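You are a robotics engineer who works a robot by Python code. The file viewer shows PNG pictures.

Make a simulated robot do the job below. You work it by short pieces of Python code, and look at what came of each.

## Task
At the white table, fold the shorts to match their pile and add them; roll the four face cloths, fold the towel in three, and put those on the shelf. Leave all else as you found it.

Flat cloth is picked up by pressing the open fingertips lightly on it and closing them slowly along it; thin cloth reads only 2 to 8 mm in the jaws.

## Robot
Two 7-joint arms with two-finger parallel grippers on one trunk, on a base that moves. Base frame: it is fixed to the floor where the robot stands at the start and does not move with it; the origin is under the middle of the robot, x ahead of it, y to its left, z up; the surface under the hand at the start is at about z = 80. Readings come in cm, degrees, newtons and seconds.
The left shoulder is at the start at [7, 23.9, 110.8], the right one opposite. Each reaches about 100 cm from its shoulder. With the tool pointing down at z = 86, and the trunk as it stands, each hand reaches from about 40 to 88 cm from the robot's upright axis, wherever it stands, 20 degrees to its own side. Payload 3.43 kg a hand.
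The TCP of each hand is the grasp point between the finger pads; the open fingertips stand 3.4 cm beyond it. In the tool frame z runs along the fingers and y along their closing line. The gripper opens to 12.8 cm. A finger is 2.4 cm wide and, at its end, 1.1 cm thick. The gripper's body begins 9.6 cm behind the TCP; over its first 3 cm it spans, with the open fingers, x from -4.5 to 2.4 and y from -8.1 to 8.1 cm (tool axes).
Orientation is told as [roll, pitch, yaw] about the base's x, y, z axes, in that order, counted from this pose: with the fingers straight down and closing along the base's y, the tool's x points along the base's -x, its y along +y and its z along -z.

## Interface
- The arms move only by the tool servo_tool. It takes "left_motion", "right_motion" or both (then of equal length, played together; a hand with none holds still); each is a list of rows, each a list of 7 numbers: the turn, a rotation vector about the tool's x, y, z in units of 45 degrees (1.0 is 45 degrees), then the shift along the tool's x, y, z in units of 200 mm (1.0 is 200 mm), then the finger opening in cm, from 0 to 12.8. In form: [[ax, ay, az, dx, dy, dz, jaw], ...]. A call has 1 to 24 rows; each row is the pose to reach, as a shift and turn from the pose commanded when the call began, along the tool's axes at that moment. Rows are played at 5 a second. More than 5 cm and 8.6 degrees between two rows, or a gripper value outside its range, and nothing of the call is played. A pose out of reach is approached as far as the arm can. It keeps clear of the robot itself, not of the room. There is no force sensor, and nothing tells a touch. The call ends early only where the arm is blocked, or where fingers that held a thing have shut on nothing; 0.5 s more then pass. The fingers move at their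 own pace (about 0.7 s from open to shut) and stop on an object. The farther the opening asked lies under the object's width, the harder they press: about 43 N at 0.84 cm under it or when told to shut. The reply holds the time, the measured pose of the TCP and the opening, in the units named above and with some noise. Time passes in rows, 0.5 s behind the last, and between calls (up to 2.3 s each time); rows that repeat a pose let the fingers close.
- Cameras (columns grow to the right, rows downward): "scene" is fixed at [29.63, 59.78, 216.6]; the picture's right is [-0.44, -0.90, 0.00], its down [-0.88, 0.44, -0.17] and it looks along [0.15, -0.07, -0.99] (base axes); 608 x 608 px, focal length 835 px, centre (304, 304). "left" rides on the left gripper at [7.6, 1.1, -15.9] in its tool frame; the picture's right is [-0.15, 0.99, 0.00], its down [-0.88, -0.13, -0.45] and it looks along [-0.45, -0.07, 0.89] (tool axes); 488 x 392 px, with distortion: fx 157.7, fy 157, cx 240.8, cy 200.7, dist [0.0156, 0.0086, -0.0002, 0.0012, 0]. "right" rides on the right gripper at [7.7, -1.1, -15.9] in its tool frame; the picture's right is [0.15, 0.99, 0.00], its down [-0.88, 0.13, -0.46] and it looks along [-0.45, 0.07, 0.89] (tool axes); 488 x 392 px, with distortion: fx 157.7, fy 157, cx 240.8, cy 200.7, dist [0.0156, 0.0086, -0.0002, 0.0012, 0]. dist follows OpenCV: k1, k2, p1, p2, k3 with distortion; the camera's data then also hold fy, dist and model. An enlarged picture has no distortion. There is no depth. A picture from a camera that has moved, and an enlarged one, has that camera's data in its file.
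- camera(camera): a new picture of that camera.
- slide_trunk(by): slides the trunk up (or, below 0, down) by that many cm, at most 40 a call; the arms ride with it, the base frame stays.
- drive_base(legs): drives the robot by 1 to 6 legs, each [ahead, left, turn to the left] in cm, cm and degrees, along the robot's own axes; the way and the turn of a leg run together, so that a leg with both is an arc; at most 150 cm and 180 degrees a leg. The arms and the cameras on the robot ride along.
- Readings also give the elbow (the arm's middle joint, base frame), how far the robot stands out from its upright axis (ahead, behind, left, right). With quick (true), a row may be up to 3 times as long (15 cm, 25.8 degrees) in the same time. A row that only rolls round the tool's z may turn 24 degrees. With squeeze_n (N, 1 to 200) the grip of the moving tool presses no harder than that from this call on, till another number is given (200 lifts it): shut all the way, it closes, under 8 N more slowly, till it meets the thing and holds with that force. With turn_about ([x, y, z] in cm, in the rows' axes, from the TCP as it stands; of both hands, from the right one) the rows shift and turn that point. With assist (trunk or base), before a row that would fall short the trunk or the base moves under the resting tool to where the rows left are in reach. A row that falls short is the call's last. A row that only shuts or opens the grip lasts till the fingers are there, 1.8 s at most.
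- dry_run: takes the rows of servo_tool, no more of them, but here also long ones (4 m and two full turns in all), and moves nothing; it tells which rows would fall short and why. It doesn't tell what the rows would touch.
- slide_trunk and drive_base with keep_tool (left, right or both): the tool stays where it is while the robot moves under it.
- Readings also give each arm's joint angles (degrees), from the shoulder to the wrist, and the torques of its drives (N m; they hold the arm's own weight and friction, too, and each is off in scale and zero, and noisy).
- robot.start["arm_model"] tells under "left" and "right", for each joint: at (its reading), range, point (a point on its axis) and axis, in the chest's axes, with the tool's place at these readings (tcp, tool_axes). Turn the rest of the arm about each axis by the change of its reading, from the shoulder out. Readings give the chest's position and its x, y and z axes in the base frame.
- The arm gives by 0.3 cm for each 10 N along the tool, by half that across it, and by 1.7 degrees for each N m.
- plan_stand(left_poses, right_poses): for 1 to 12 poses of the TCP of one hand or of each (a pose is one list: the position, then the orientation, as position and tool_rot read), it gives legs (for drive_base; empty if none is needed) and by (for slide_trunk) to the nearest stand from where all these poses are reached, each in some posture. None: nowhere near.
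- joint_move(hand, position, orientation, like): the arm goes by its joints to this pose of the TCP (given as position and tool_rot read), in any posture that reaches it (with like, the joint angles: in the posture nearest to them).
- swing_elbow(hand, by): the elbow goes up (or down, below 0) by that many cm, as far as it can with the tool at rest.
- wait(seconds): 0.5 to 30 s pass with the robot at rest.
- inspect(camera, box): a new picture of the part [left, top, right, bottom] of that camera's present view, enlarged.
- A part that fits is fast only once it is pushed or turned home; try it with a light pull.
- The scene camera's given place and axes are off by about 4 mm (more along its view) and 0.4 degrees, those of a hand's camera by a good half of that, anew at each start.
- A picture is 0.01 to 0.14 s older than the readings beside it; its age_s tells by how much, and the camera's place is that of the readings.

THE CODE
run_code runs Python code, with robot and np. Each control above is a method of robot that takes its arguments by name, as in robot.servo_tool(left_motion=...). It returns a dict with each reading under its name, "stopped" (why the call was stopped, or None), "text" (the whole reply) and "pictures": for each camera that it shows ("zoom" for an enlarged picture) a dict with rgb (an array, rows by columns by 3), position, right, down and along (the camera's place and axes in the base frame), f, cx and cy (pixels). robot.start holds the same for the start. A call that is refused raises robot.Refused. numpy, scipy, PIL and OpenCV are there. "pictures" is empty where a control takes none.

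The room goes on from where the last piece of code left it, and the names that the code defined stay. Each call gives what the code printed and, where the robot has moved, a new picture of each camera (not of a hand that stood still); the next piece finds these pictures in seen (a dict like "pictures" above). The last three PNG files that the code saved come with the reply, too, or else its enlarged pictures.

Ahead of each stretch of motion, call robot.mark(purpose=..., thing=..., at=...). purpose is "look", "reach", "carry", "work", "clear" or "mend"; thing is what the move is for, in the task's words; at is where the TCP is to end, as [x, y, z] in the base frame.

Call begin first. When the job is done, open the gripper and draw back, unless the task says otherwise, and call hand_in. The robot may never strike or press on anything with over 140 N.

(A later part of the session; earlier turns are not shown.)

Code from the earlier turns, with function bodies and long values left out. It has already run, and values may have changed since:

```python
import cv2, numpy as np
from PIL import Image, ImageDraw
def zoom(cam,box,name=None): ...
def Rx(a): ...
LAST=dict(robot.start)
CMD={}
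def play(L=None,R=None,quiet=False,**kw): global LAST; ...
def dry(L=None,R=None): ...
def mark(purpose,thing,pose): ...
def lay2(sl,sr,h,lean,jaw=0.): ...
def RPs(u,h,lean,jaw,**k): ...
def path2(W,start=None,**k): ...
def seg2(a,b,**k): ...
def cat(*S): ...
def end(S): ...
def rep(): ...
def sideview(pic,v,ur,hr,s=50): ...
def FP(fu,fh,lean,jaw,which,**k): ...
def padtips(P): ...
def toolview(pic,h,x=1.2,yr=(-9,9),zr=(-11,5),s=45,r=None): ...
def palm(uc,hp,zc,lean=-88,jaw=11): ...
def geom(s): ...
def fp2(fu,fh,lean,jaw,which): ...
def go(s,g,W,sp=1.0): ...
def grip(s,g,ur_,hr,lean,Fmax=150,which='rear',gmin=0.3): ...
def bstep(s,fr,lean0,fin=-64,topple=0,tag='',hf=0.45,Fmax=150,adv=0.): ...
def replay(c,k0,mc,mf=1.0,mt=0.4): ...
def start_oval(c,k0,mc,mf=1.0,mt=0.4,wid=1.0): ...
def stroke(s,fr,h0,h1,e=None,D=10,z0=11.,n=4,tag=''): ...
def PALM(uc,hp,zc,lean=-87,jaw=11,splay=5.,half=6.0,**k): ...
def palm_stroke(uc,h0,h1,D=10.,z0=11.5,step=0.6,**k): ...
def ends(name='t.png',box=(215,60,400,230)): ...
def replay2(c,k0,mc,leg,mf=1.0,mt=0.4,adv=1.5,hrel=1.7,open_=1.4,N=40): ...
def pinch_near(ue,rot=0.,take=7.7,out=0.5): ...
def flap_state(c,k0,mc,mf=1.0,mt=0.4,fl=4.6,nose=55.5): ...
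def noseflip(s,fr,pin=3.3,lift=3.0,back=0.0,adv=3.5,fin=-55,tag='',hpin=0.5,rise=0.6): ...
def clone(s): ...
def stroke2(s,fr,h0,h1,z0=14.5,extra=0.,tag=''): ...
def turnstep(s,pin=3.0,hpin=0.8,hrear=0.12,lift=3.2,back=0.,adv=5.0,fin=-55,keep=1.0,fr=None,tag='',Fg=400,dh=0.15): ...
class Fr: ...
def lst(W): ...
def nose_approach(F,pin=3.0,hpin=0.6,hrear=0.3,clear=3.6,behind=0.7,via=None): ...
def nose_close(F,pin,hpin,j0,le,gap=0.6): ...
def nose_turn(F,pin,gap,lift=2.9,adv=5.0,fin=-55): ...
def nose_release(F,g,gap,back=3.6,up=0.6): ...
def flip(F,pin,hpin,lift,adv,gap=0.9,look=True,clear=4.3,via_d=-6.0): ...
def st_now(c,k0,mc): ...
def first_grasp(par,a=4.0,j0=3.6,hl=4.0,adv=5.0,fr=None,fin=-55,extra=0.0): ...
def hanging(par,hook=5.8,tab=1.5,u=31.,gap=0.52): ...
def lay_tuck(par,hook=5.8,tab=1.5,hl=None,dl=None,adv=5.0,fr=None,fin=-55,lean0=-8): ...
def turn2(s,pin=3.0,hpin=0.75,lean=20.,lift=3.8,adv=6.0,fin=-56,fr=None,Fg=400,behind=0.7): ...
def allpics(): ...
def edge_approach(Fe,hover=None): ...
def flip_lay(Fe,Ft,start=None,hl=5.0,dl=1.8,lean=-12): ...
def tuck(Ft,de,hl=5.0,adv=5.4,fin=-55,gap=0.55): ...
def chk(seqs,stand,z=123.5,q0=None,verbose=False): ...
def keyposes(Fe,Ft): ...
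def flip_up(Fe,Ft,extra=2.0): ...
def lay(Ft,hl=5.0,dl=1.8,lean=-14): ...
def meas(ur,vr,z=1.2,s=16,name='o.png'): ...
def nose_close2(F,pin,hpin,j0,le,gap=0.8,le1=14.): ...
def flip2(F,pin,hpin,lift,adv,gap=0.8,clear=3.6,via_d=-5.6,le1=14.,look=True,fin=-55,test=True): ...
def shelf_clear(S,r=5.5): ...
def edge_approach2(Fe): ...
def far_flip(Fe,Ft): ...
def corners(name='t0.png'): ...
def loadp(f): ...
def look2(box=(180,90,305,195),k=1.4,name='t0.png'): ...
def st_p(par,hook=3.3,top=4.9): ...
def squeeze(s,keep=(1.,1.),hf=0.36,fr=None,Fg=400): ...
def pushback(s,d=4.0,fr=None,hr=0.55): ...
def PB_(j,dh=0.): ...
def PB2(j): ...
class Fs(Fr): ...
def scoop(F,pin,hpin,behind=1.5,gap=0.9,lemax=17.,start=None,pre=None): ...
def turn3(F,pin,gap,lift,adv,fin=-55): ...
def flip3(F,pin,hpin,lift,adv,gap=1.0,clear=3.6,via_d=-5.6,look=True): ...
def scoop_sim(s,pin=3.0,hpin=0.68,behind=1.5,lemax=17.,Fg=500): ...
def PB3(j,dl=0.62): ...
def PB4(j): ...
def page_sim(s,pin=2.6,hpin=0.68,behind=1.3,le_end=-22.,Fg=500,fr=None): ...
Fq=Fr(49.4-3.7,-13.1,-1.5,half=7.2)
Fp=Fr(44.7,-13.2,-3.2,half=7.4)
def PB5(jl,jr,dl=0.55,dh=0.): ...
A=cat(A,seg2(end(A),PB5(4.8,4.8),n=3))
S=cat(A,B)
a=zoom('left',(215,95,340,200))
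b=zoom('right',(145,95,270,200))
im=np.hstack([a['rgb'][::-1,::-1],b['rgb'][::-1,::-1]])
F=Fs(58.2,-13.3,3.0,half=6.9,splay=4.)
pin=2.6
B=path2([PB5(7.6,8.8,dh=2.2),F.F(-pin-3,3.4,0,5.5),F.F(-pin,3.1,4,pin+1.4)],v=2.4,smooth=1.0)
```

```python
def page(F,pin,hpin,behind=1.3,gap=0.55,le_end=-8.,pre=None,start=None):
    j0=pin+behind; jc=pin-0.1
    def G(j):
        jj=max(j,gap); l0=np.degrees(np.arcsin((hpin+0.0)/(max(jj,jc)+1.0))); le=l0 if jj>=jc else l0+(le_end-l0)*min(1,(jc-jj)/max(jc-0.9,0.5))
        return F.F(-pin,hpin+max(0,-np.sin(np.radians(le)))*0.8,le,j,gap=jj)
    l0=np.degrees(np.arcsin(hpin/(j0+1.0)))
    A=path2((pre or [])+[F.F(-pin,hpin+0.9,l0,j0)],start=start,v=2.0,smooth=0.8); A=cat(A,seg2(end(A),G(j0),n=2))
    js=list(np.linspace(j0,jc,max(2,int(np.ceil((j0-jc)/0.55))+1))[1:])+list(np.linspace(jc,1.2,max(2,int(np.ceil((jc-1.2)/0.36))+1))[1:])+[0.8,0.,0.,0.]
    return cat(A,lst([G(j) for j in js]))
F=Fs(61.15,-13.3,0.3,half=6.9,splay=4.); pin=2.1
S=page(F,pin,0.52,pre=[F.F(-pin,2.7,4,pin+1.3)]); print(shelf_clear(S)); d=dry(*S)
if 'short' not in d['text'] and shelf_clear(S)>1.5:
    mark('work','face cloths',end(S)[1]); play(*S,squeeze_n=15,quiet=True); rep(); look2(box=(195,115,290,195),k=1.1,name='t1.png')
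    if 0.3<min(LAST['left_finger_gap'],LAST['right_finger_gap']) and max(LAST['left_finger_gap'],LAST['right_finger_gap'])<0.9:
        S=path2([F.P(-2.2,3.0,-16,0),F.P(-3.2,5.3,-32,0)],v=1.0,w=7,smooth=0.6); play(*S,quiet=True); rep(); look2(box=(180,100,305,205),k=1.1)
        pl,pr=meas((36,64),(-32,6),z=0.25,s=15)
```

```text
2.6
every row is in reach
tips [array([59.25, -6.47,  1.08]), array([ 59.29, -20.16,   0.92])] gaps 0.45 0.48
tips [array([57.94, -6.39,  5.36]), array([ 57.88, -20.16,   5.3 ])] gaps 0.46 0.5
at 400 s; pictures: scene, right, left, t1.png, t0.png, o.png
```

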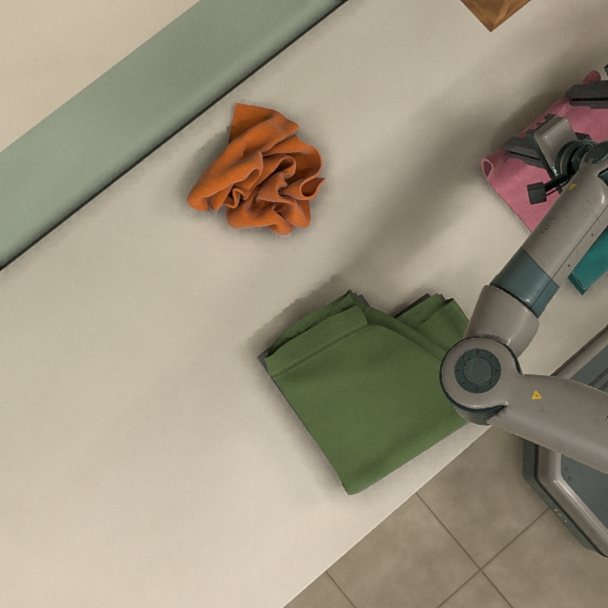

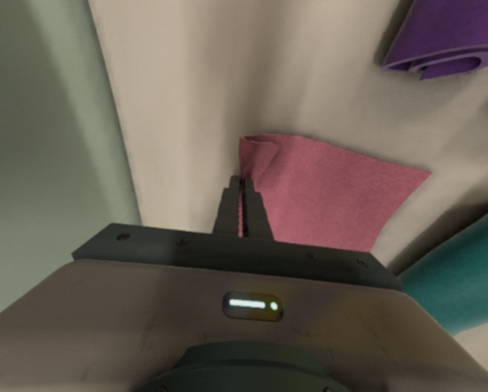

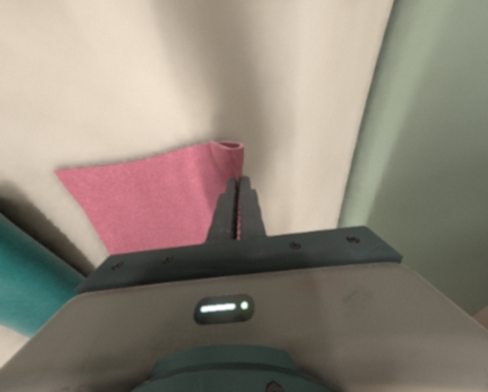

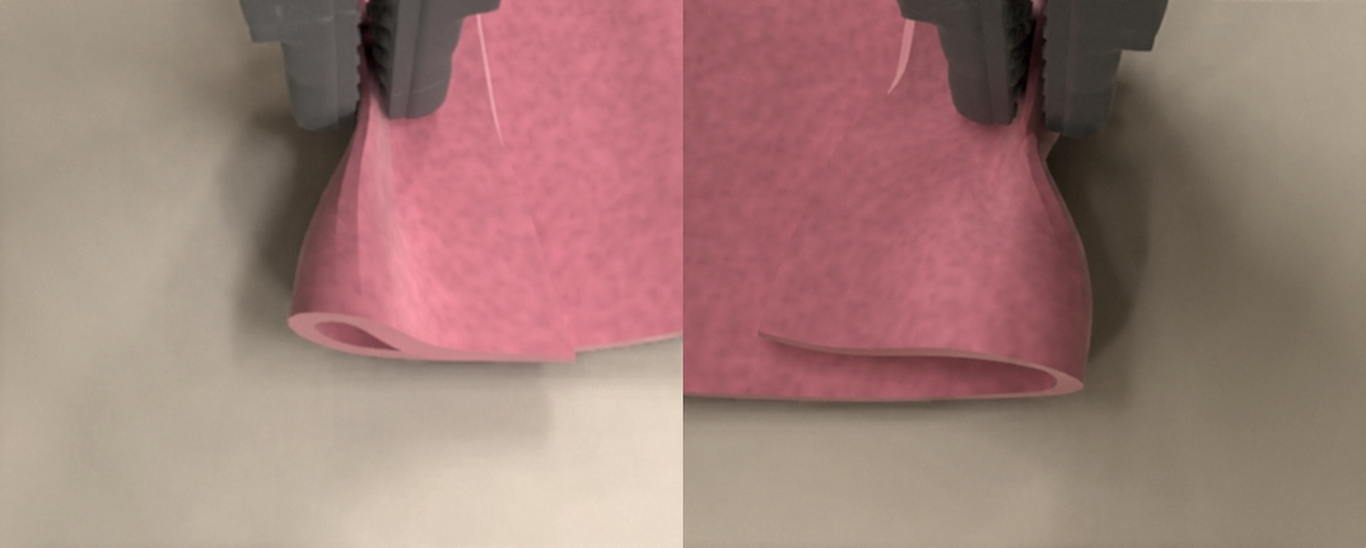

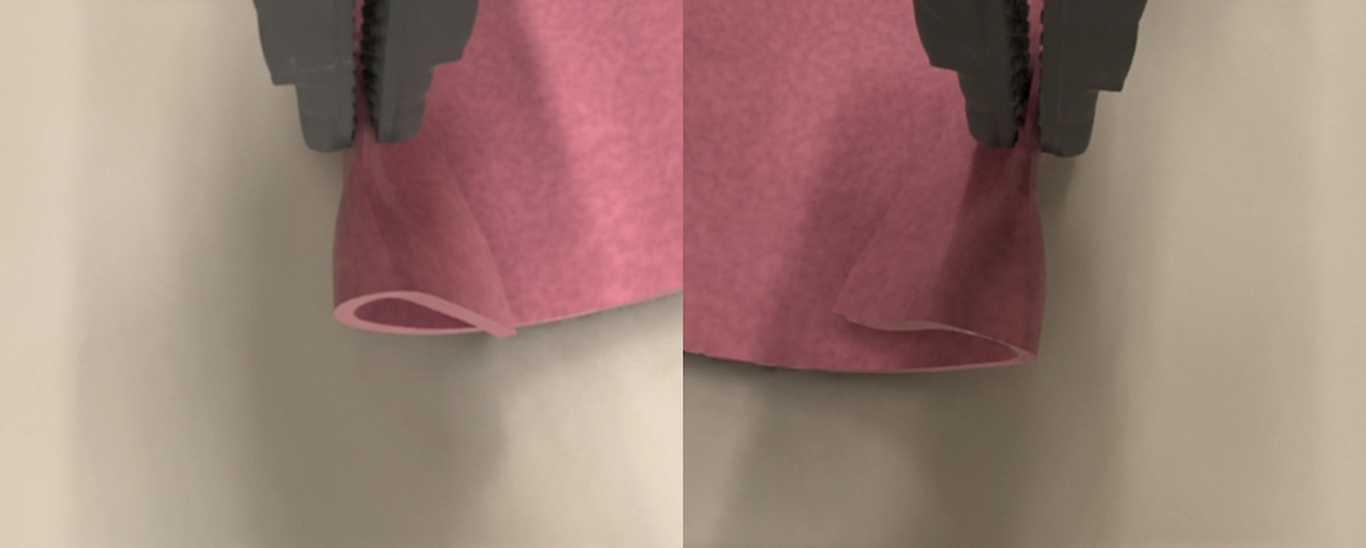

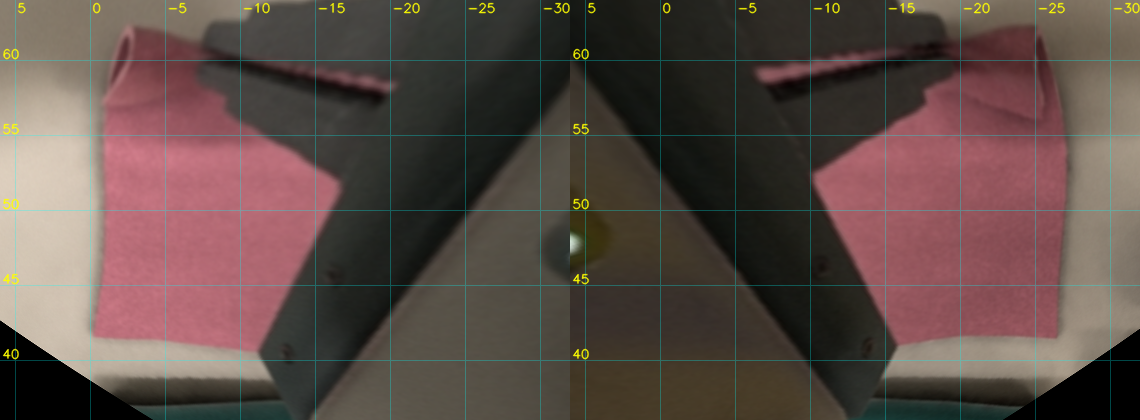

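```python
Ft=Fs(41.3,-13.3,0.3,half=6.9,splay=5.)
S=path2([Ft.P(14.2,5.2,-48,0),Ft.P(12.6,4.1,-54,0)],v=0.8,w=6,smooth=0.6)
mark('work','face cloths',end(S)[1]); play(*S,quiet=True); rep(); look2(box=(180,100,305,205),k=1.15)
```

```text
tips [array([53.87, -6.28,  4.14]), array([ 53.86, -20.07,   4.19])] gaps 0.45 0.48
at 403 s; pictures: scene, right, left, t0.png
```

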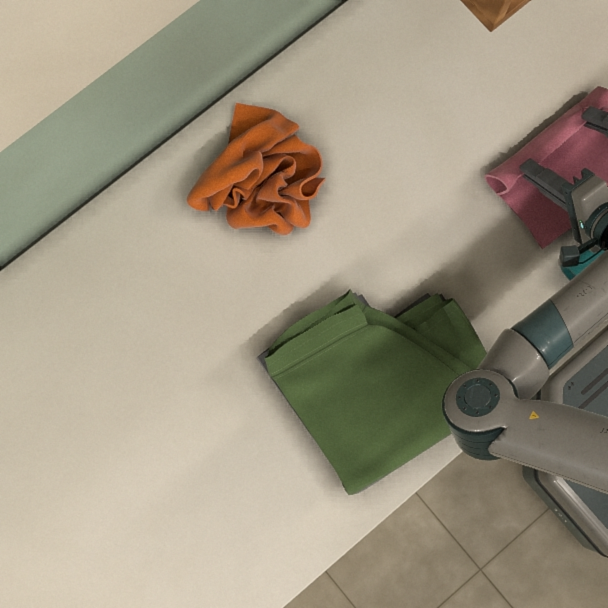

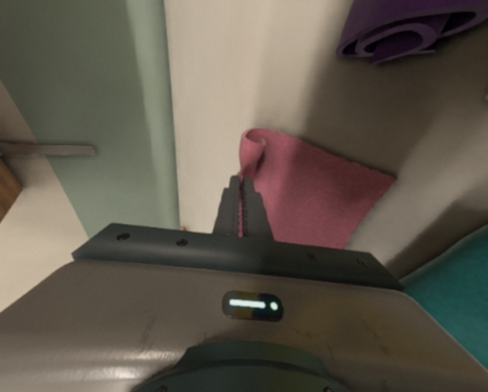

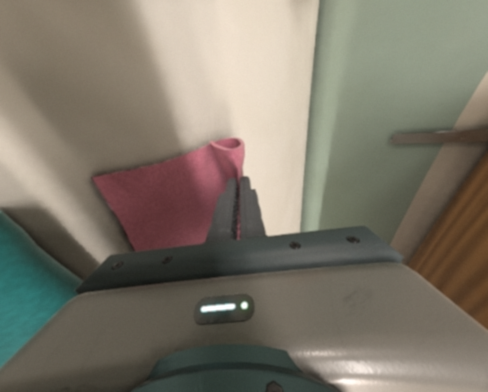

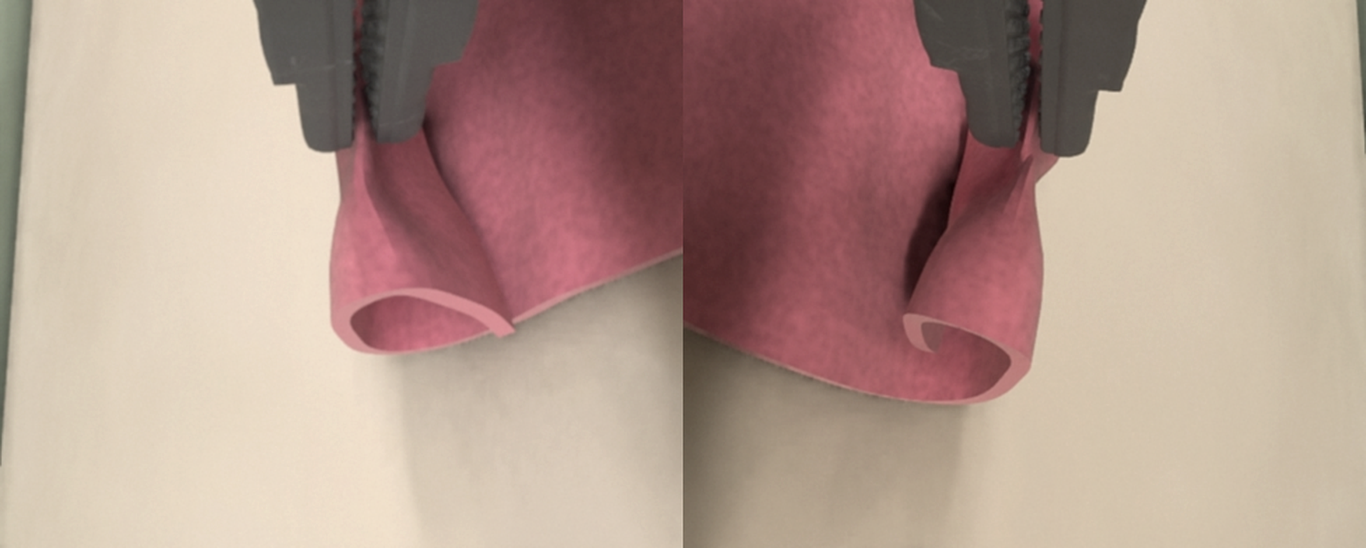

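```python
zs_=zoom('scene',(475,155,535,215),'s.png'); zl_=zoom('left',(195,125,255,173),'t0.png')
```

```text
at 403 s; pictures: s.png, t0.png
```

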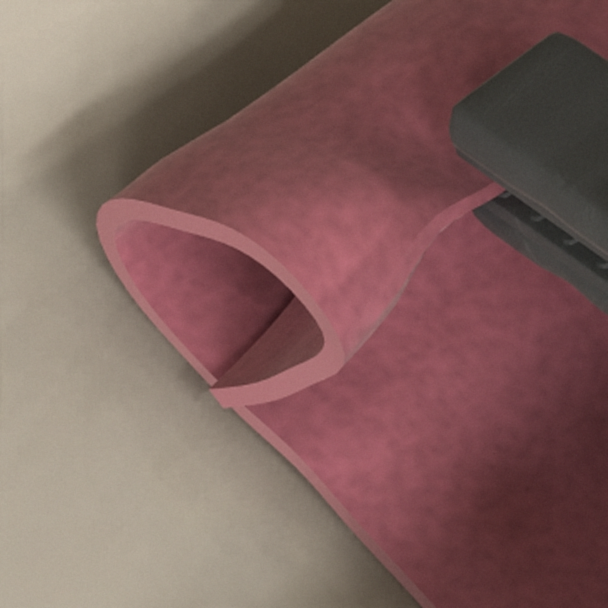

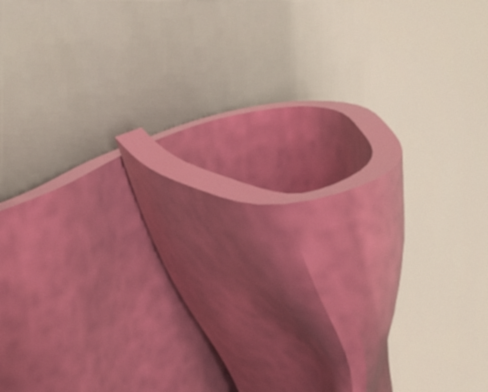

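```python
g=(10.1,1.95,-55)
S=path2([Ft.P(11.0,3.3,-55,0),Ft.P(*g,0)],v=0.8,w=6,smooth=0.6)
mark('work','face cloths',end(S)[1]); play(*S,quiet=True); rep(); look2(box=(180,100,305,205),k=1.15)
pl,pr=meas((36,64),(-32,6),z=1.2,s=15)
```

```text
tips [array([51.36, -6.26,  1.97]), array([ 51.37, -20.06,   1.97])] gaps 0.45 0.48
at 404 s; pictures: scene, right, left, t0.png, o.png
```

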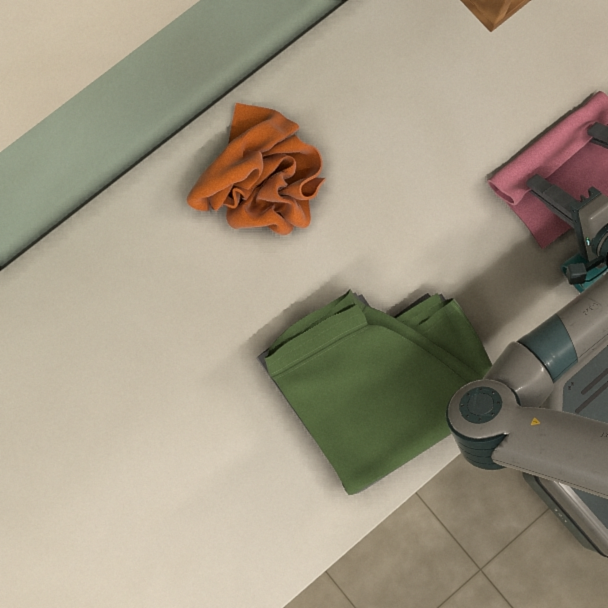

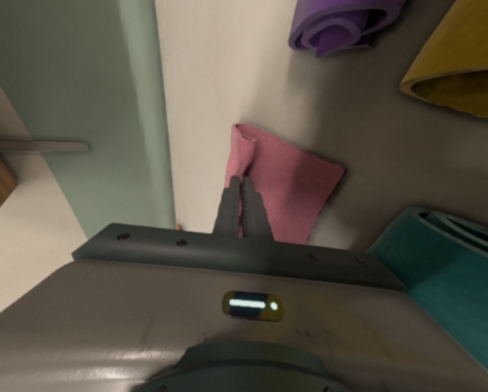

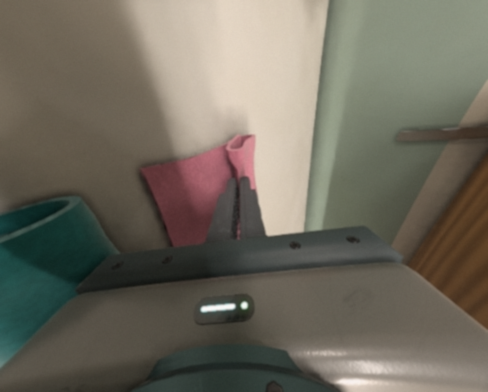

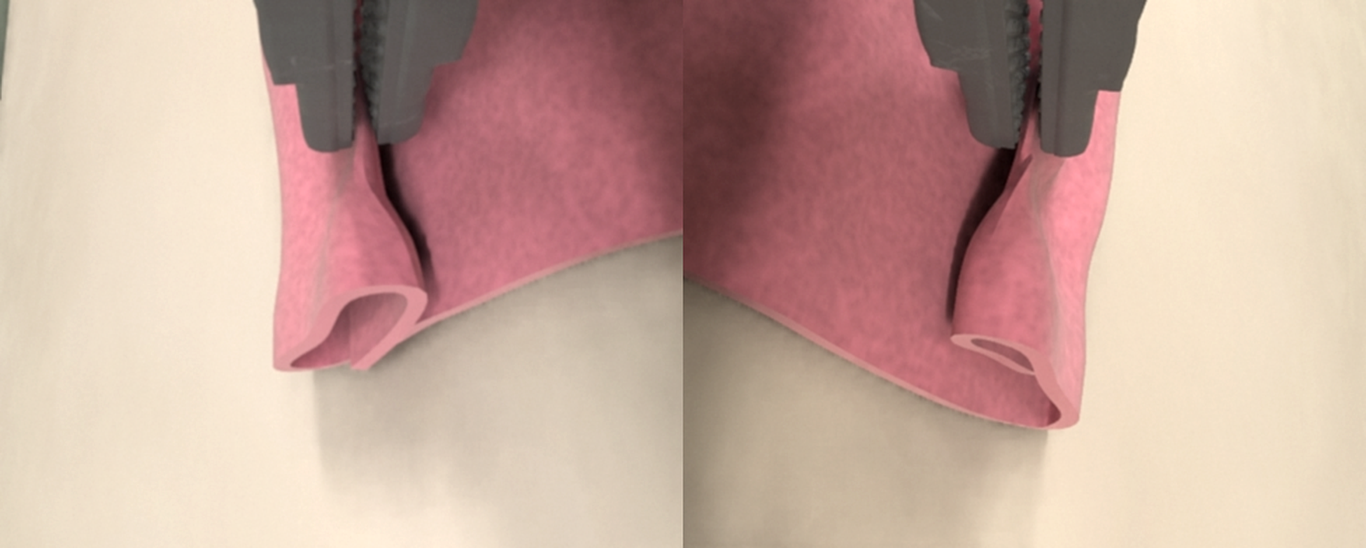

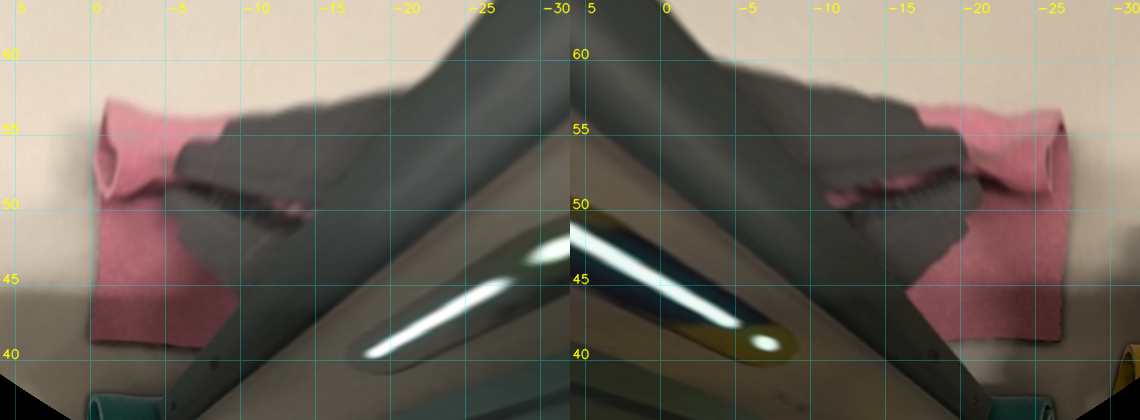

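```python
g=(11.0,2.0,-55)
A=path2([Ft.P(*g,0)],n=2)
sv=dict(CMD); CMD['left'],CMD['right']=end(A)
B=nose_release(Ft,g,0.5,back=2.4,up=1.5); CMD.update(sv)
F=Fs(56.6,-13.3,1.5,half=6.9,splay=4.); pin=2.7
C=path2([F.F(-5.6,3.5,-26,4.0),F.F(-pin,3.2,4,pin+1.3)],start=end(B),v=2.2,smooth=1.0)
mark('work','face cloths',end(A)[1]); play(*A,quiet=True)
mark('reach','face cloths',end(C)[1]); play(*cat(B,C),quiet=True); rep()
pl,pr=meas((36,64),(-32,6),z=0.8,s=15); look2(box=(180,100,305,205),k=1.1)
```

```text
tips [array([55.66, -6.49,  3.17]), array([ 56.06, -20.17,   3.14])] gaps 4.0 3.98
at 409 s; pictures: scene, right, left, o.png, t0.png
```

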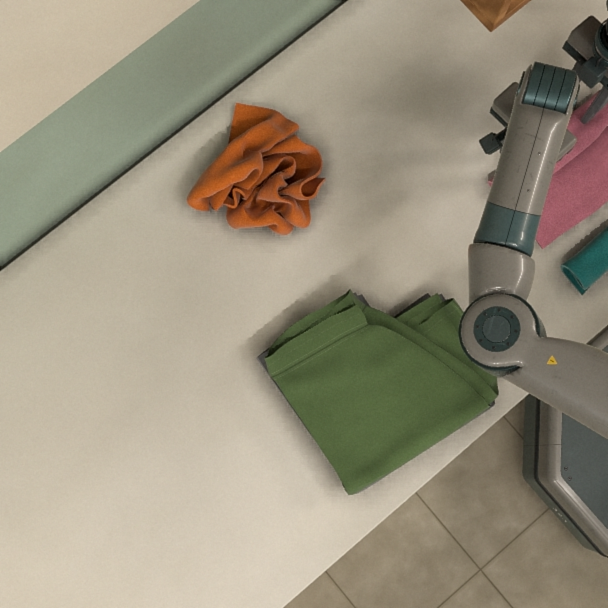

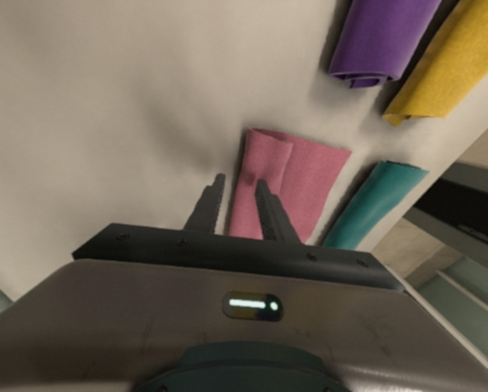

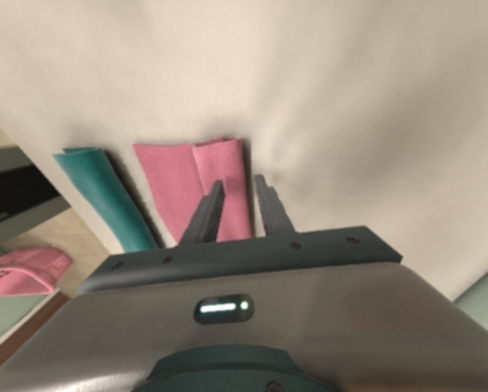

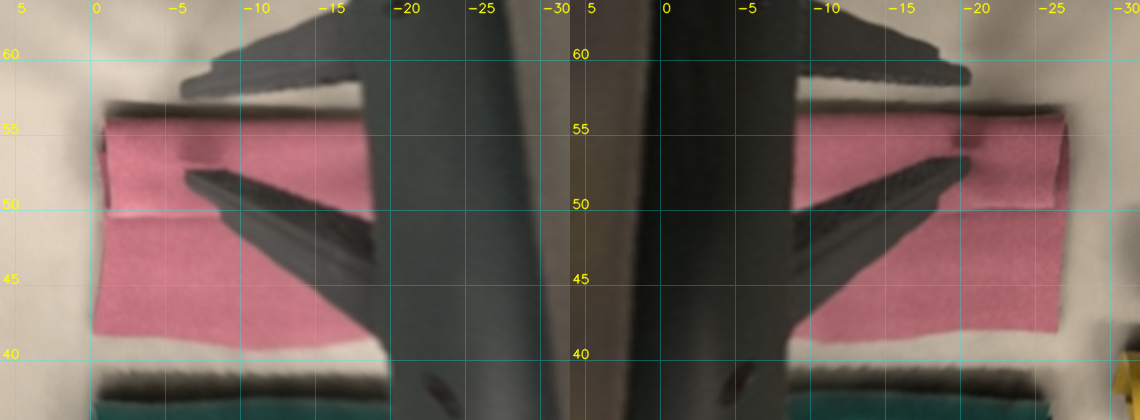

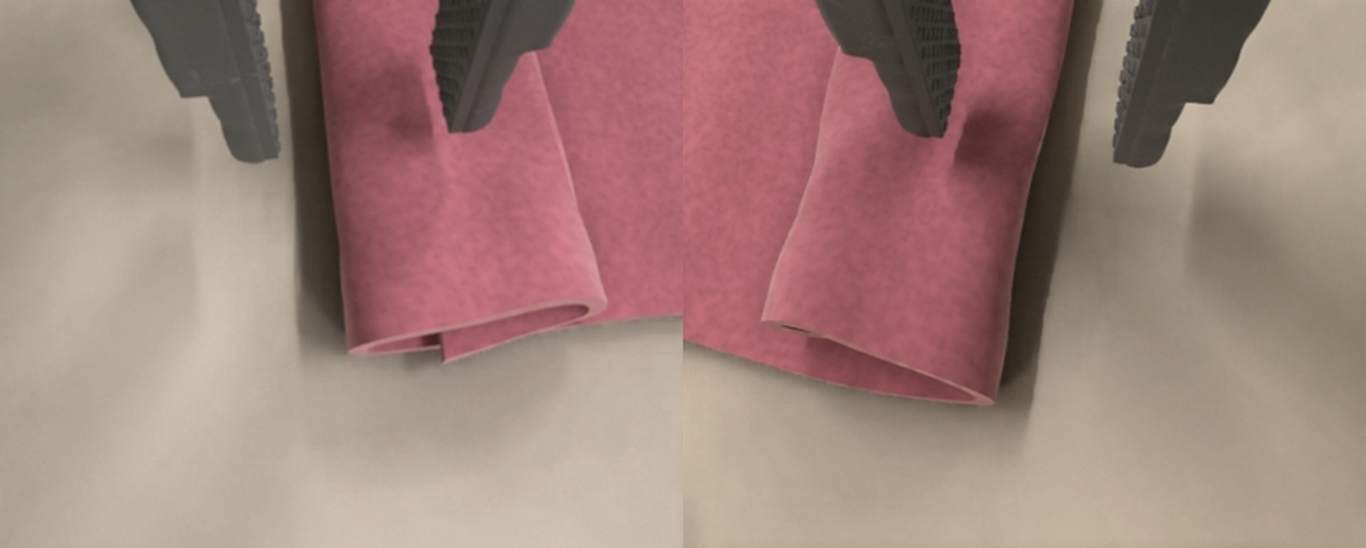

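```python
Fp=Fr(44.7,-13.3,0.3,half=7.2)
A=path2([Fp.F(1.0,3.0,-3,4.8),PB5(4.8,4.8,dh=1.3)],v=2.4,smooth=1.0); A=cat(A,seg2(end(A),PB5(4.8,4.8),n=3))
B=lst([PB5(4.8+2.6*t,4.8+2.6*t) for t in np.linspace(0,1,7)[1:]]+[PB5(7.4,7.4)])
S=cat(A,B); mark('mend','face cloths',end(S)[1]); play(*S,quiet=True); rep()
pl,pr=meas((36,64),(-32,6),z=0.8,s=15)
a=zoom('left',(215,95,340,200)); b=zoom('right',(145,95,270,200))
im=np.hstack([a['rgb'][::-1,::-1],b['rgb'][::-1,::-1]]); Image.fromarray(im).resize((1366,549),Image.LANCZOS).save('t0.png')
```

```text
tips [array([48.2 , -6.1 ,  0.73]), array([ 48.32, -20.36,   0.74])] gaps 7.34 7.42
at 412 s; pictures: scene, right, left, o.png, t0.png
```

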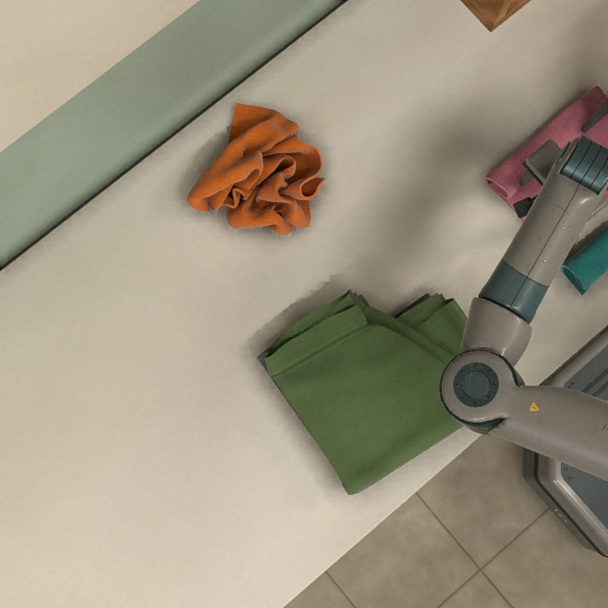

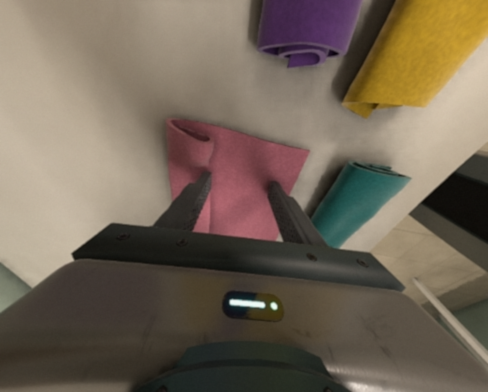

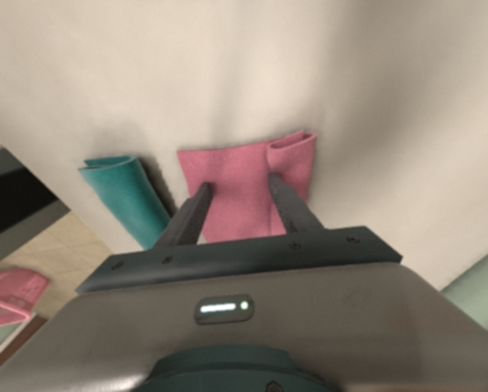

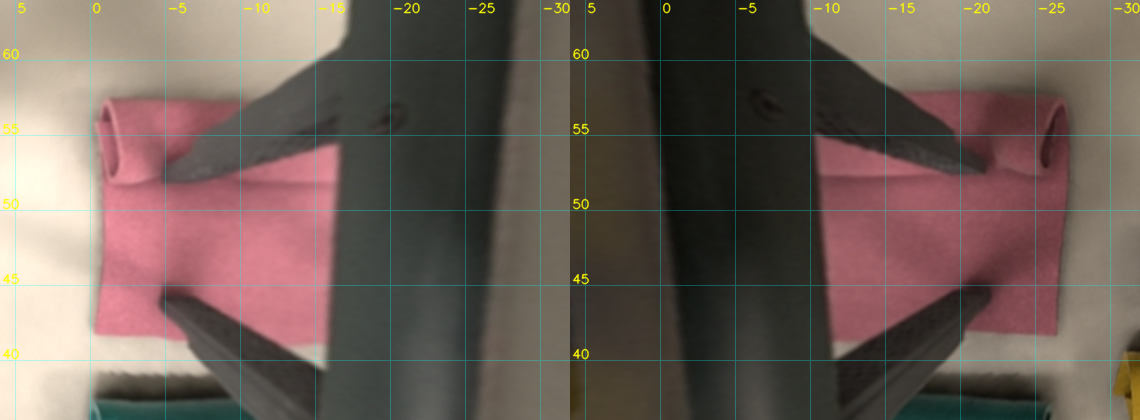

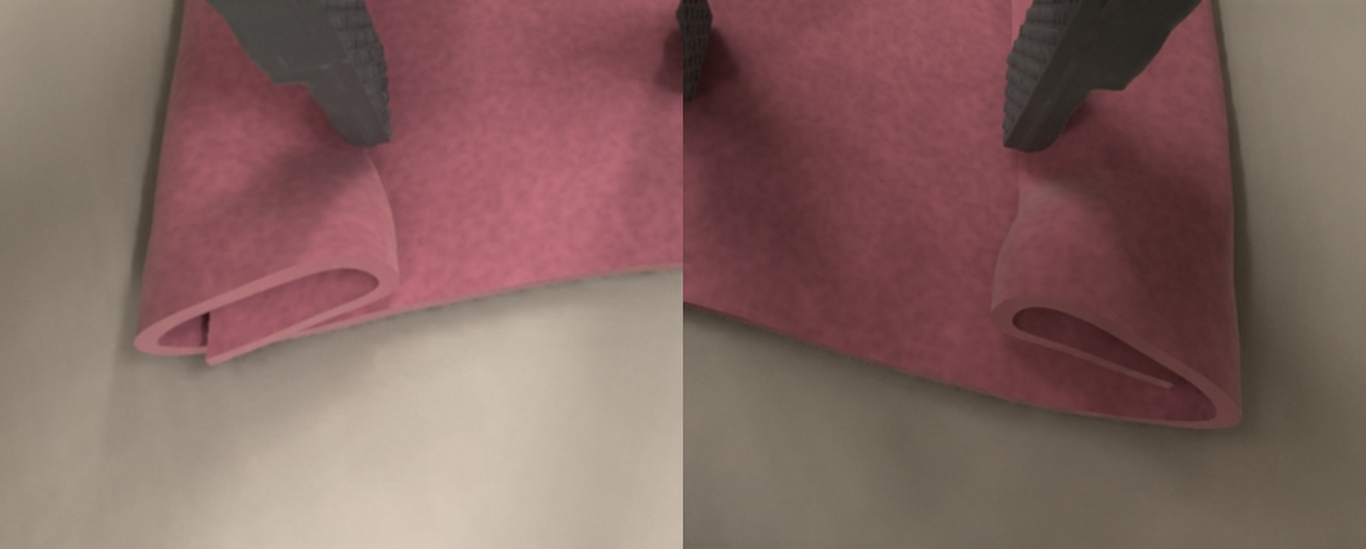

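```python
A=lst([PB5(7.8,7.8),PB5(8.2,8.2),PB5(8.2,8.2)])
F=Fs(57.9,-13.3,1.0,half=6.9,splay=4.); pin=2.7
B=path2([PB5(7.8,7.8,dh=2.2),F.F(-pin-3,3.4,0,5.5),F.F(-pin,3.1,4,pin+1.3)],start=end(A),v=2.4,smooth=1.0)
print(shelf_clear(B)); mark('reach','face cloths',end(B)[1]); play(*cat(A,B),quiet=True); rep()
pl,pr=meas((36,64),(-32,6),z=0.8,s=15); look2(box=(180,100,305,205),k=1.1)
```

```text
4.4
tips [array([57.02, -6.42,  3.06]), array([ 57.33, -20.08,   3.01])] gaps 5.14 5.17
at 415 s; pictures: scene, right, left, o.png, t0.png
```

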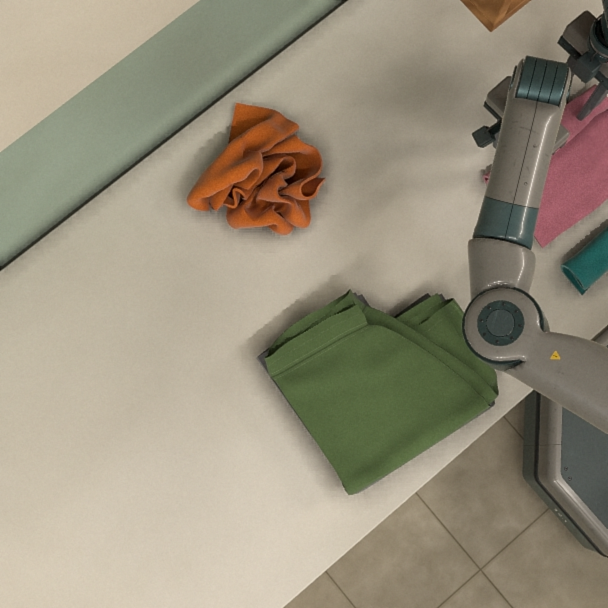

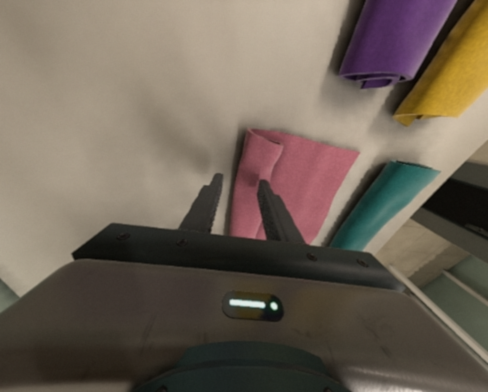

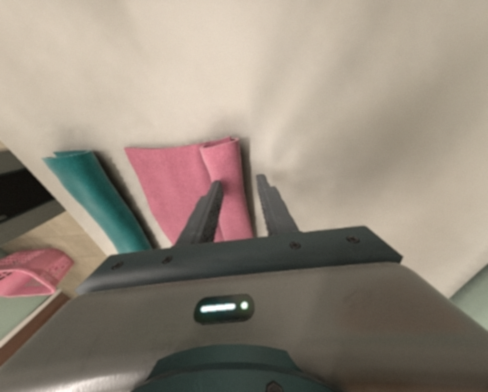

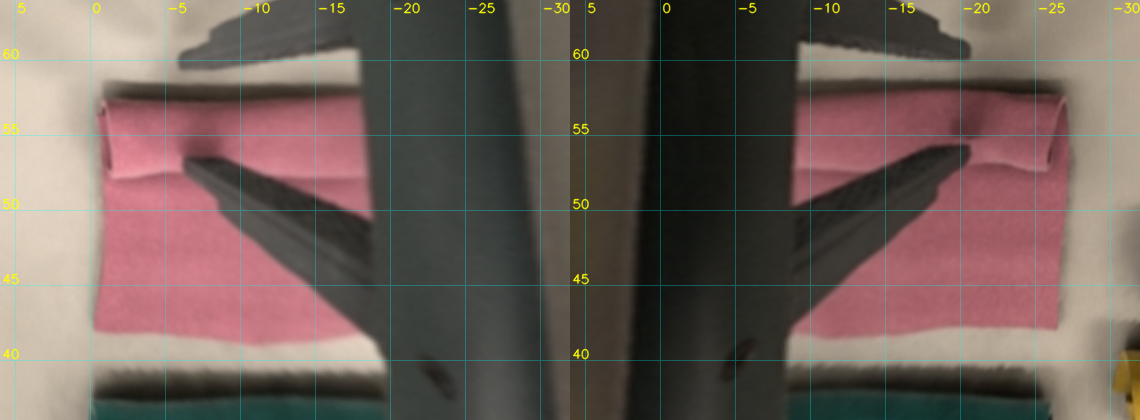

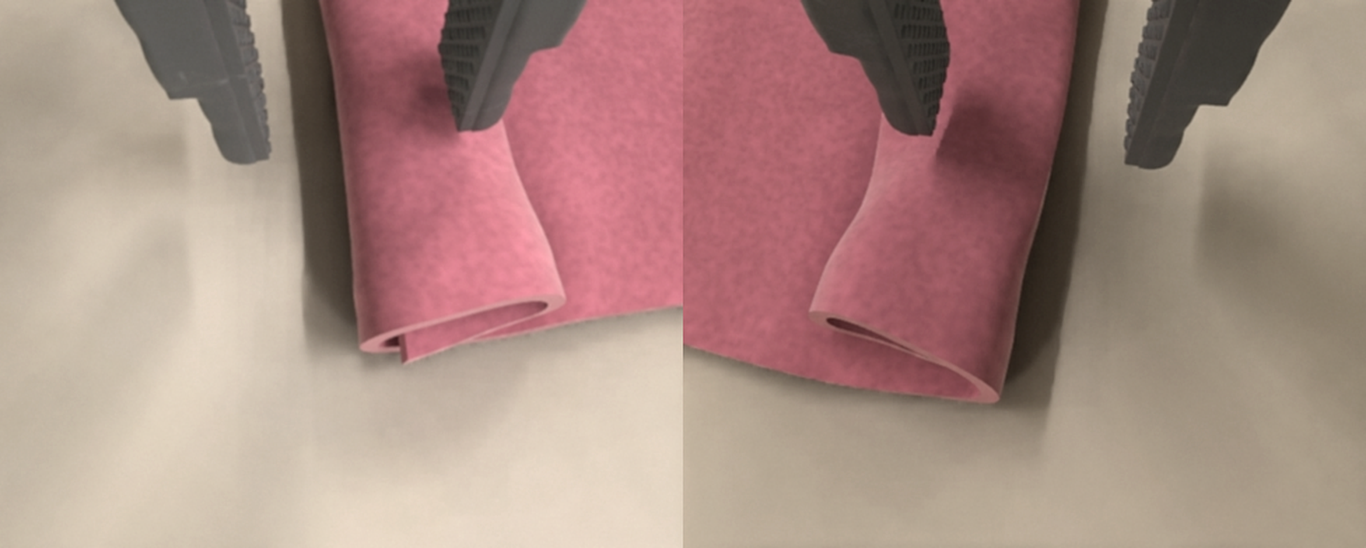

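```python
F=Fs(57.6,-13.3,1.7,half=6.9,splay=4.); pin=2.55
S=page(F,pin,0.8,gap=0.75,le_end=-6.); print(shelf_clear(S)); d=dry(*S)
if 'short' not in d['text'] and shelf_clear(S)>1.5:
    mark('work','face cloths',end(S)[1]); play(*S,squeeze_n=15,quiet=True); rep(); look2(box=(195,115,290,195),k=1.15)
```

```text
4.2
every row is in reach
tips [array([55.25, -6.52,  1.2 ]), array([ 55.61, -20.16,   1.22])] gaps 1.02 0.99
at 419 s; pictures: scene, right, left, t0.png
```

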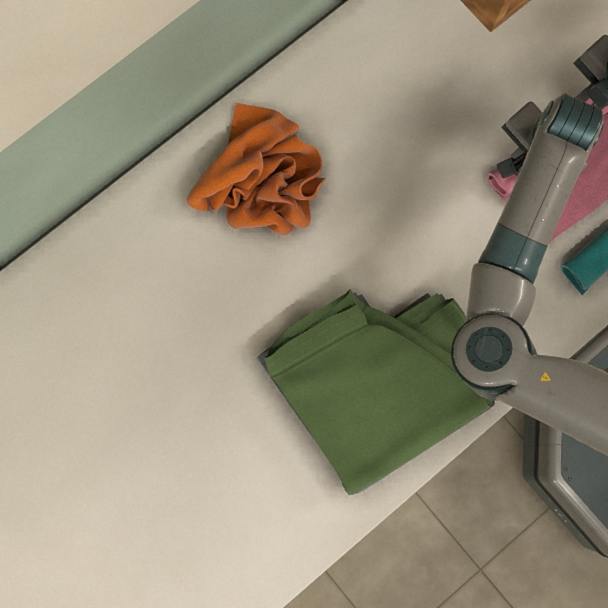

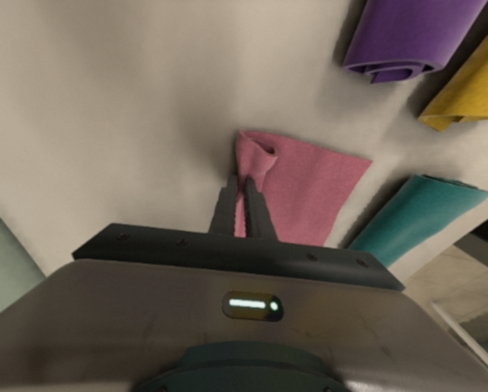

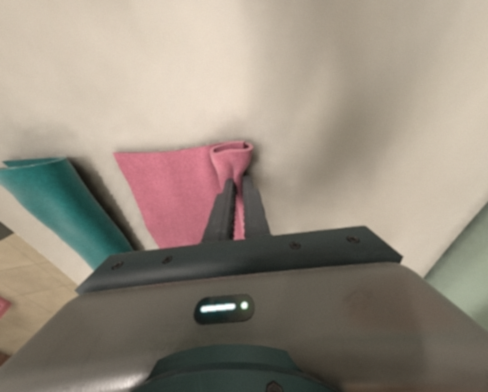

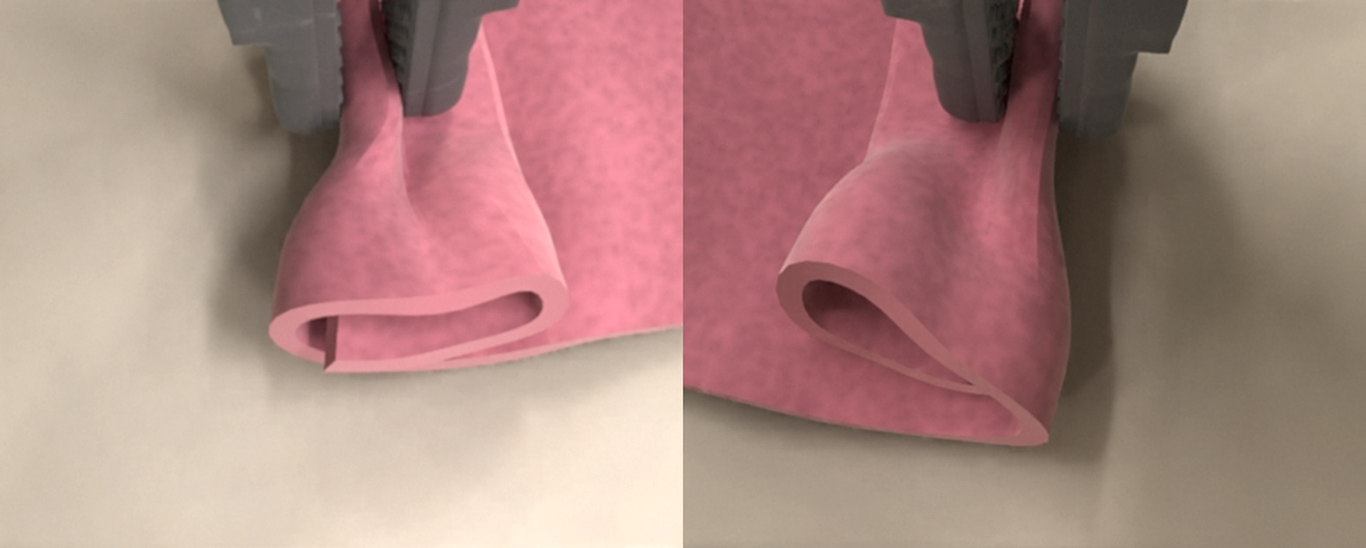

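```python
F.splay=5.
S,g=turn3(F,pin,0.8,4.0,5.3); play(*S,quiet=True); rep(); look2(box=(180,100,305,205),k=1.15); zoom('scene',(475,90,608,250),'s.png')
```

```text
tips [array([49.95, -6.62,  2.04]), array([ 50.33, -20.3 ,   2.08])] gaps 1.02 0.62
at 422 s; pictures: scene, right, left, t0.png, s.png
```

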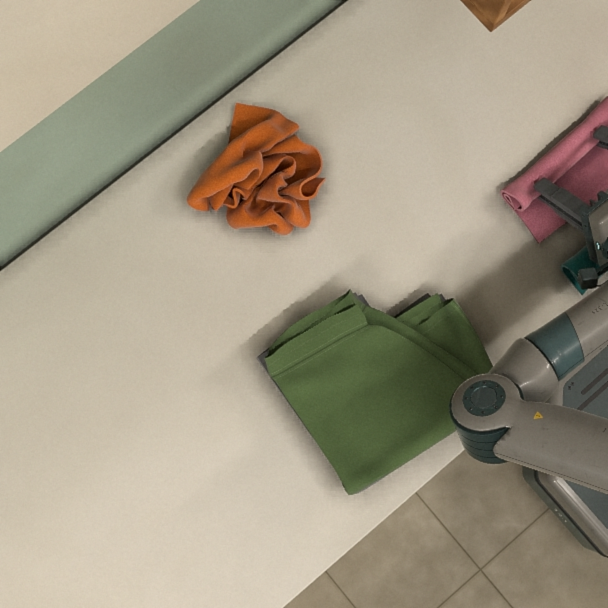

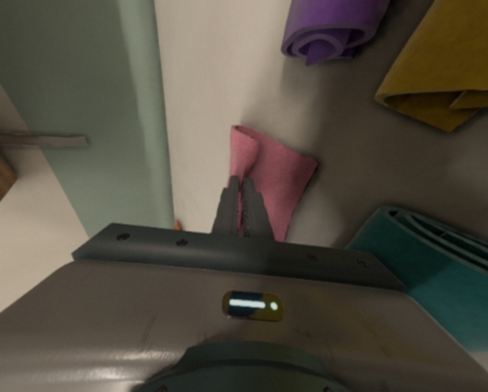

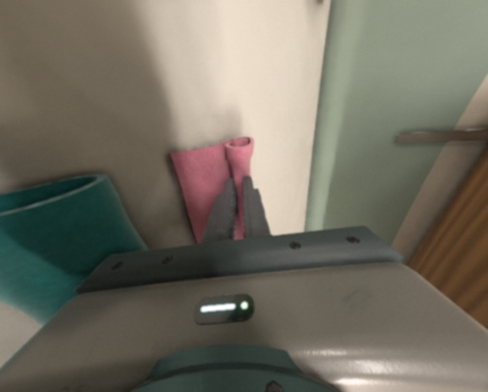

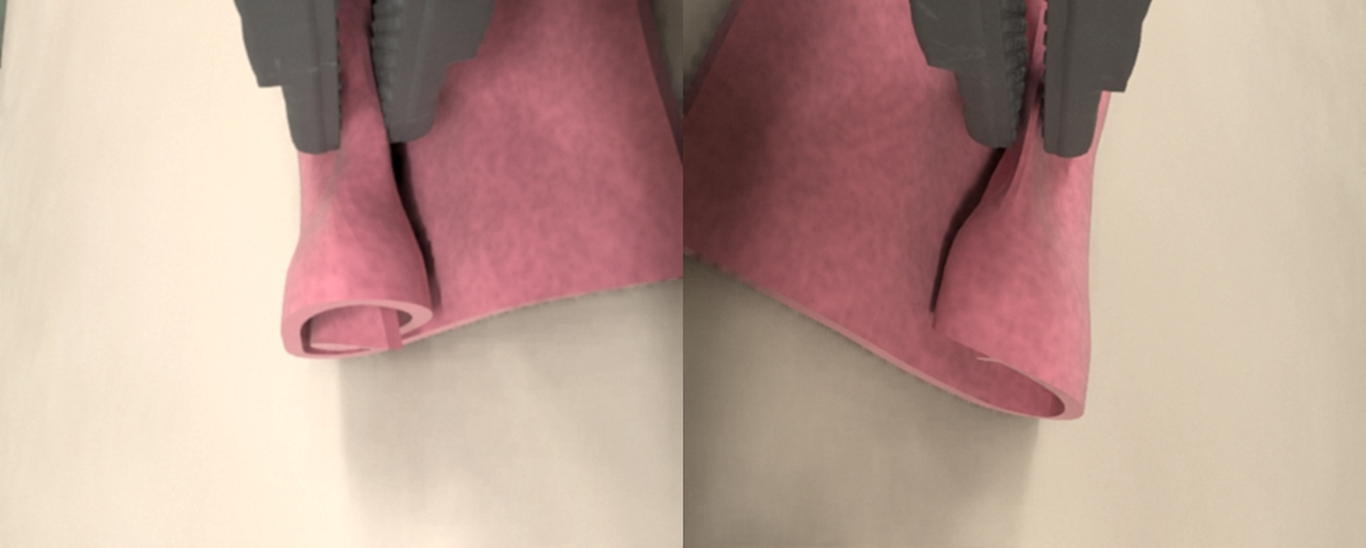

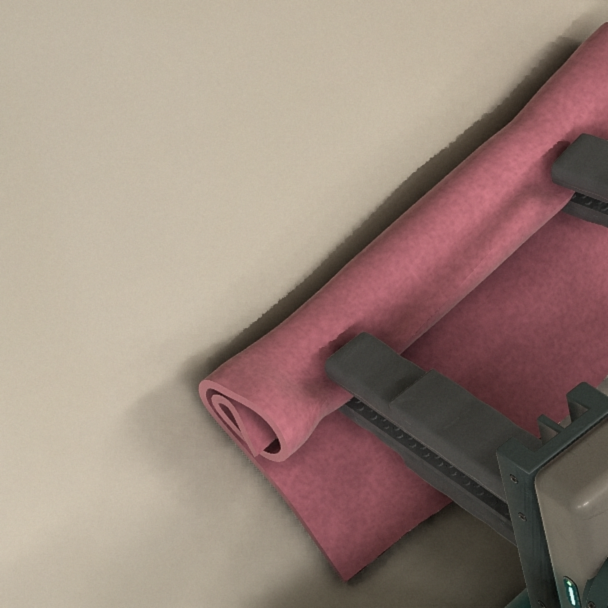

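```python
g2=(g[0]-0.4,g[1],-56); A=path2([F.P(*g2,0)],n=1)
sv=dict(CMD); CMD['left'],CMD['right']=end(A)
B=nose_release(F,g2,0.8,back=2.4,up=1.6); CMD.update(sv)
F=Fs(53.4,-13.3,1.5,half=6.9,splay=4.); pin=2.8
C=path2([F.F(-5.6,3.9,-26,4.0),F.F(-pin,3.6,4,pin+1.3)],start=end(B),v=2.2,smooth=1.0)
mark('reach','face cloths',end(C)[1]); play(*cat(A,B,C),quiet=True); rep()
pl,pr=meas((34,62),(-32,6),z=1.1,s=15); look2(box=(180,100,305,205),k=1.1)
```

```text
tips [array([52.41, -6.43,  3.58]), array([ 52.74, -20.12,   3.6 ])] gaps 4.02 4.02
at 426 s; pictures: scene, right, left, o.png, t0.png
```

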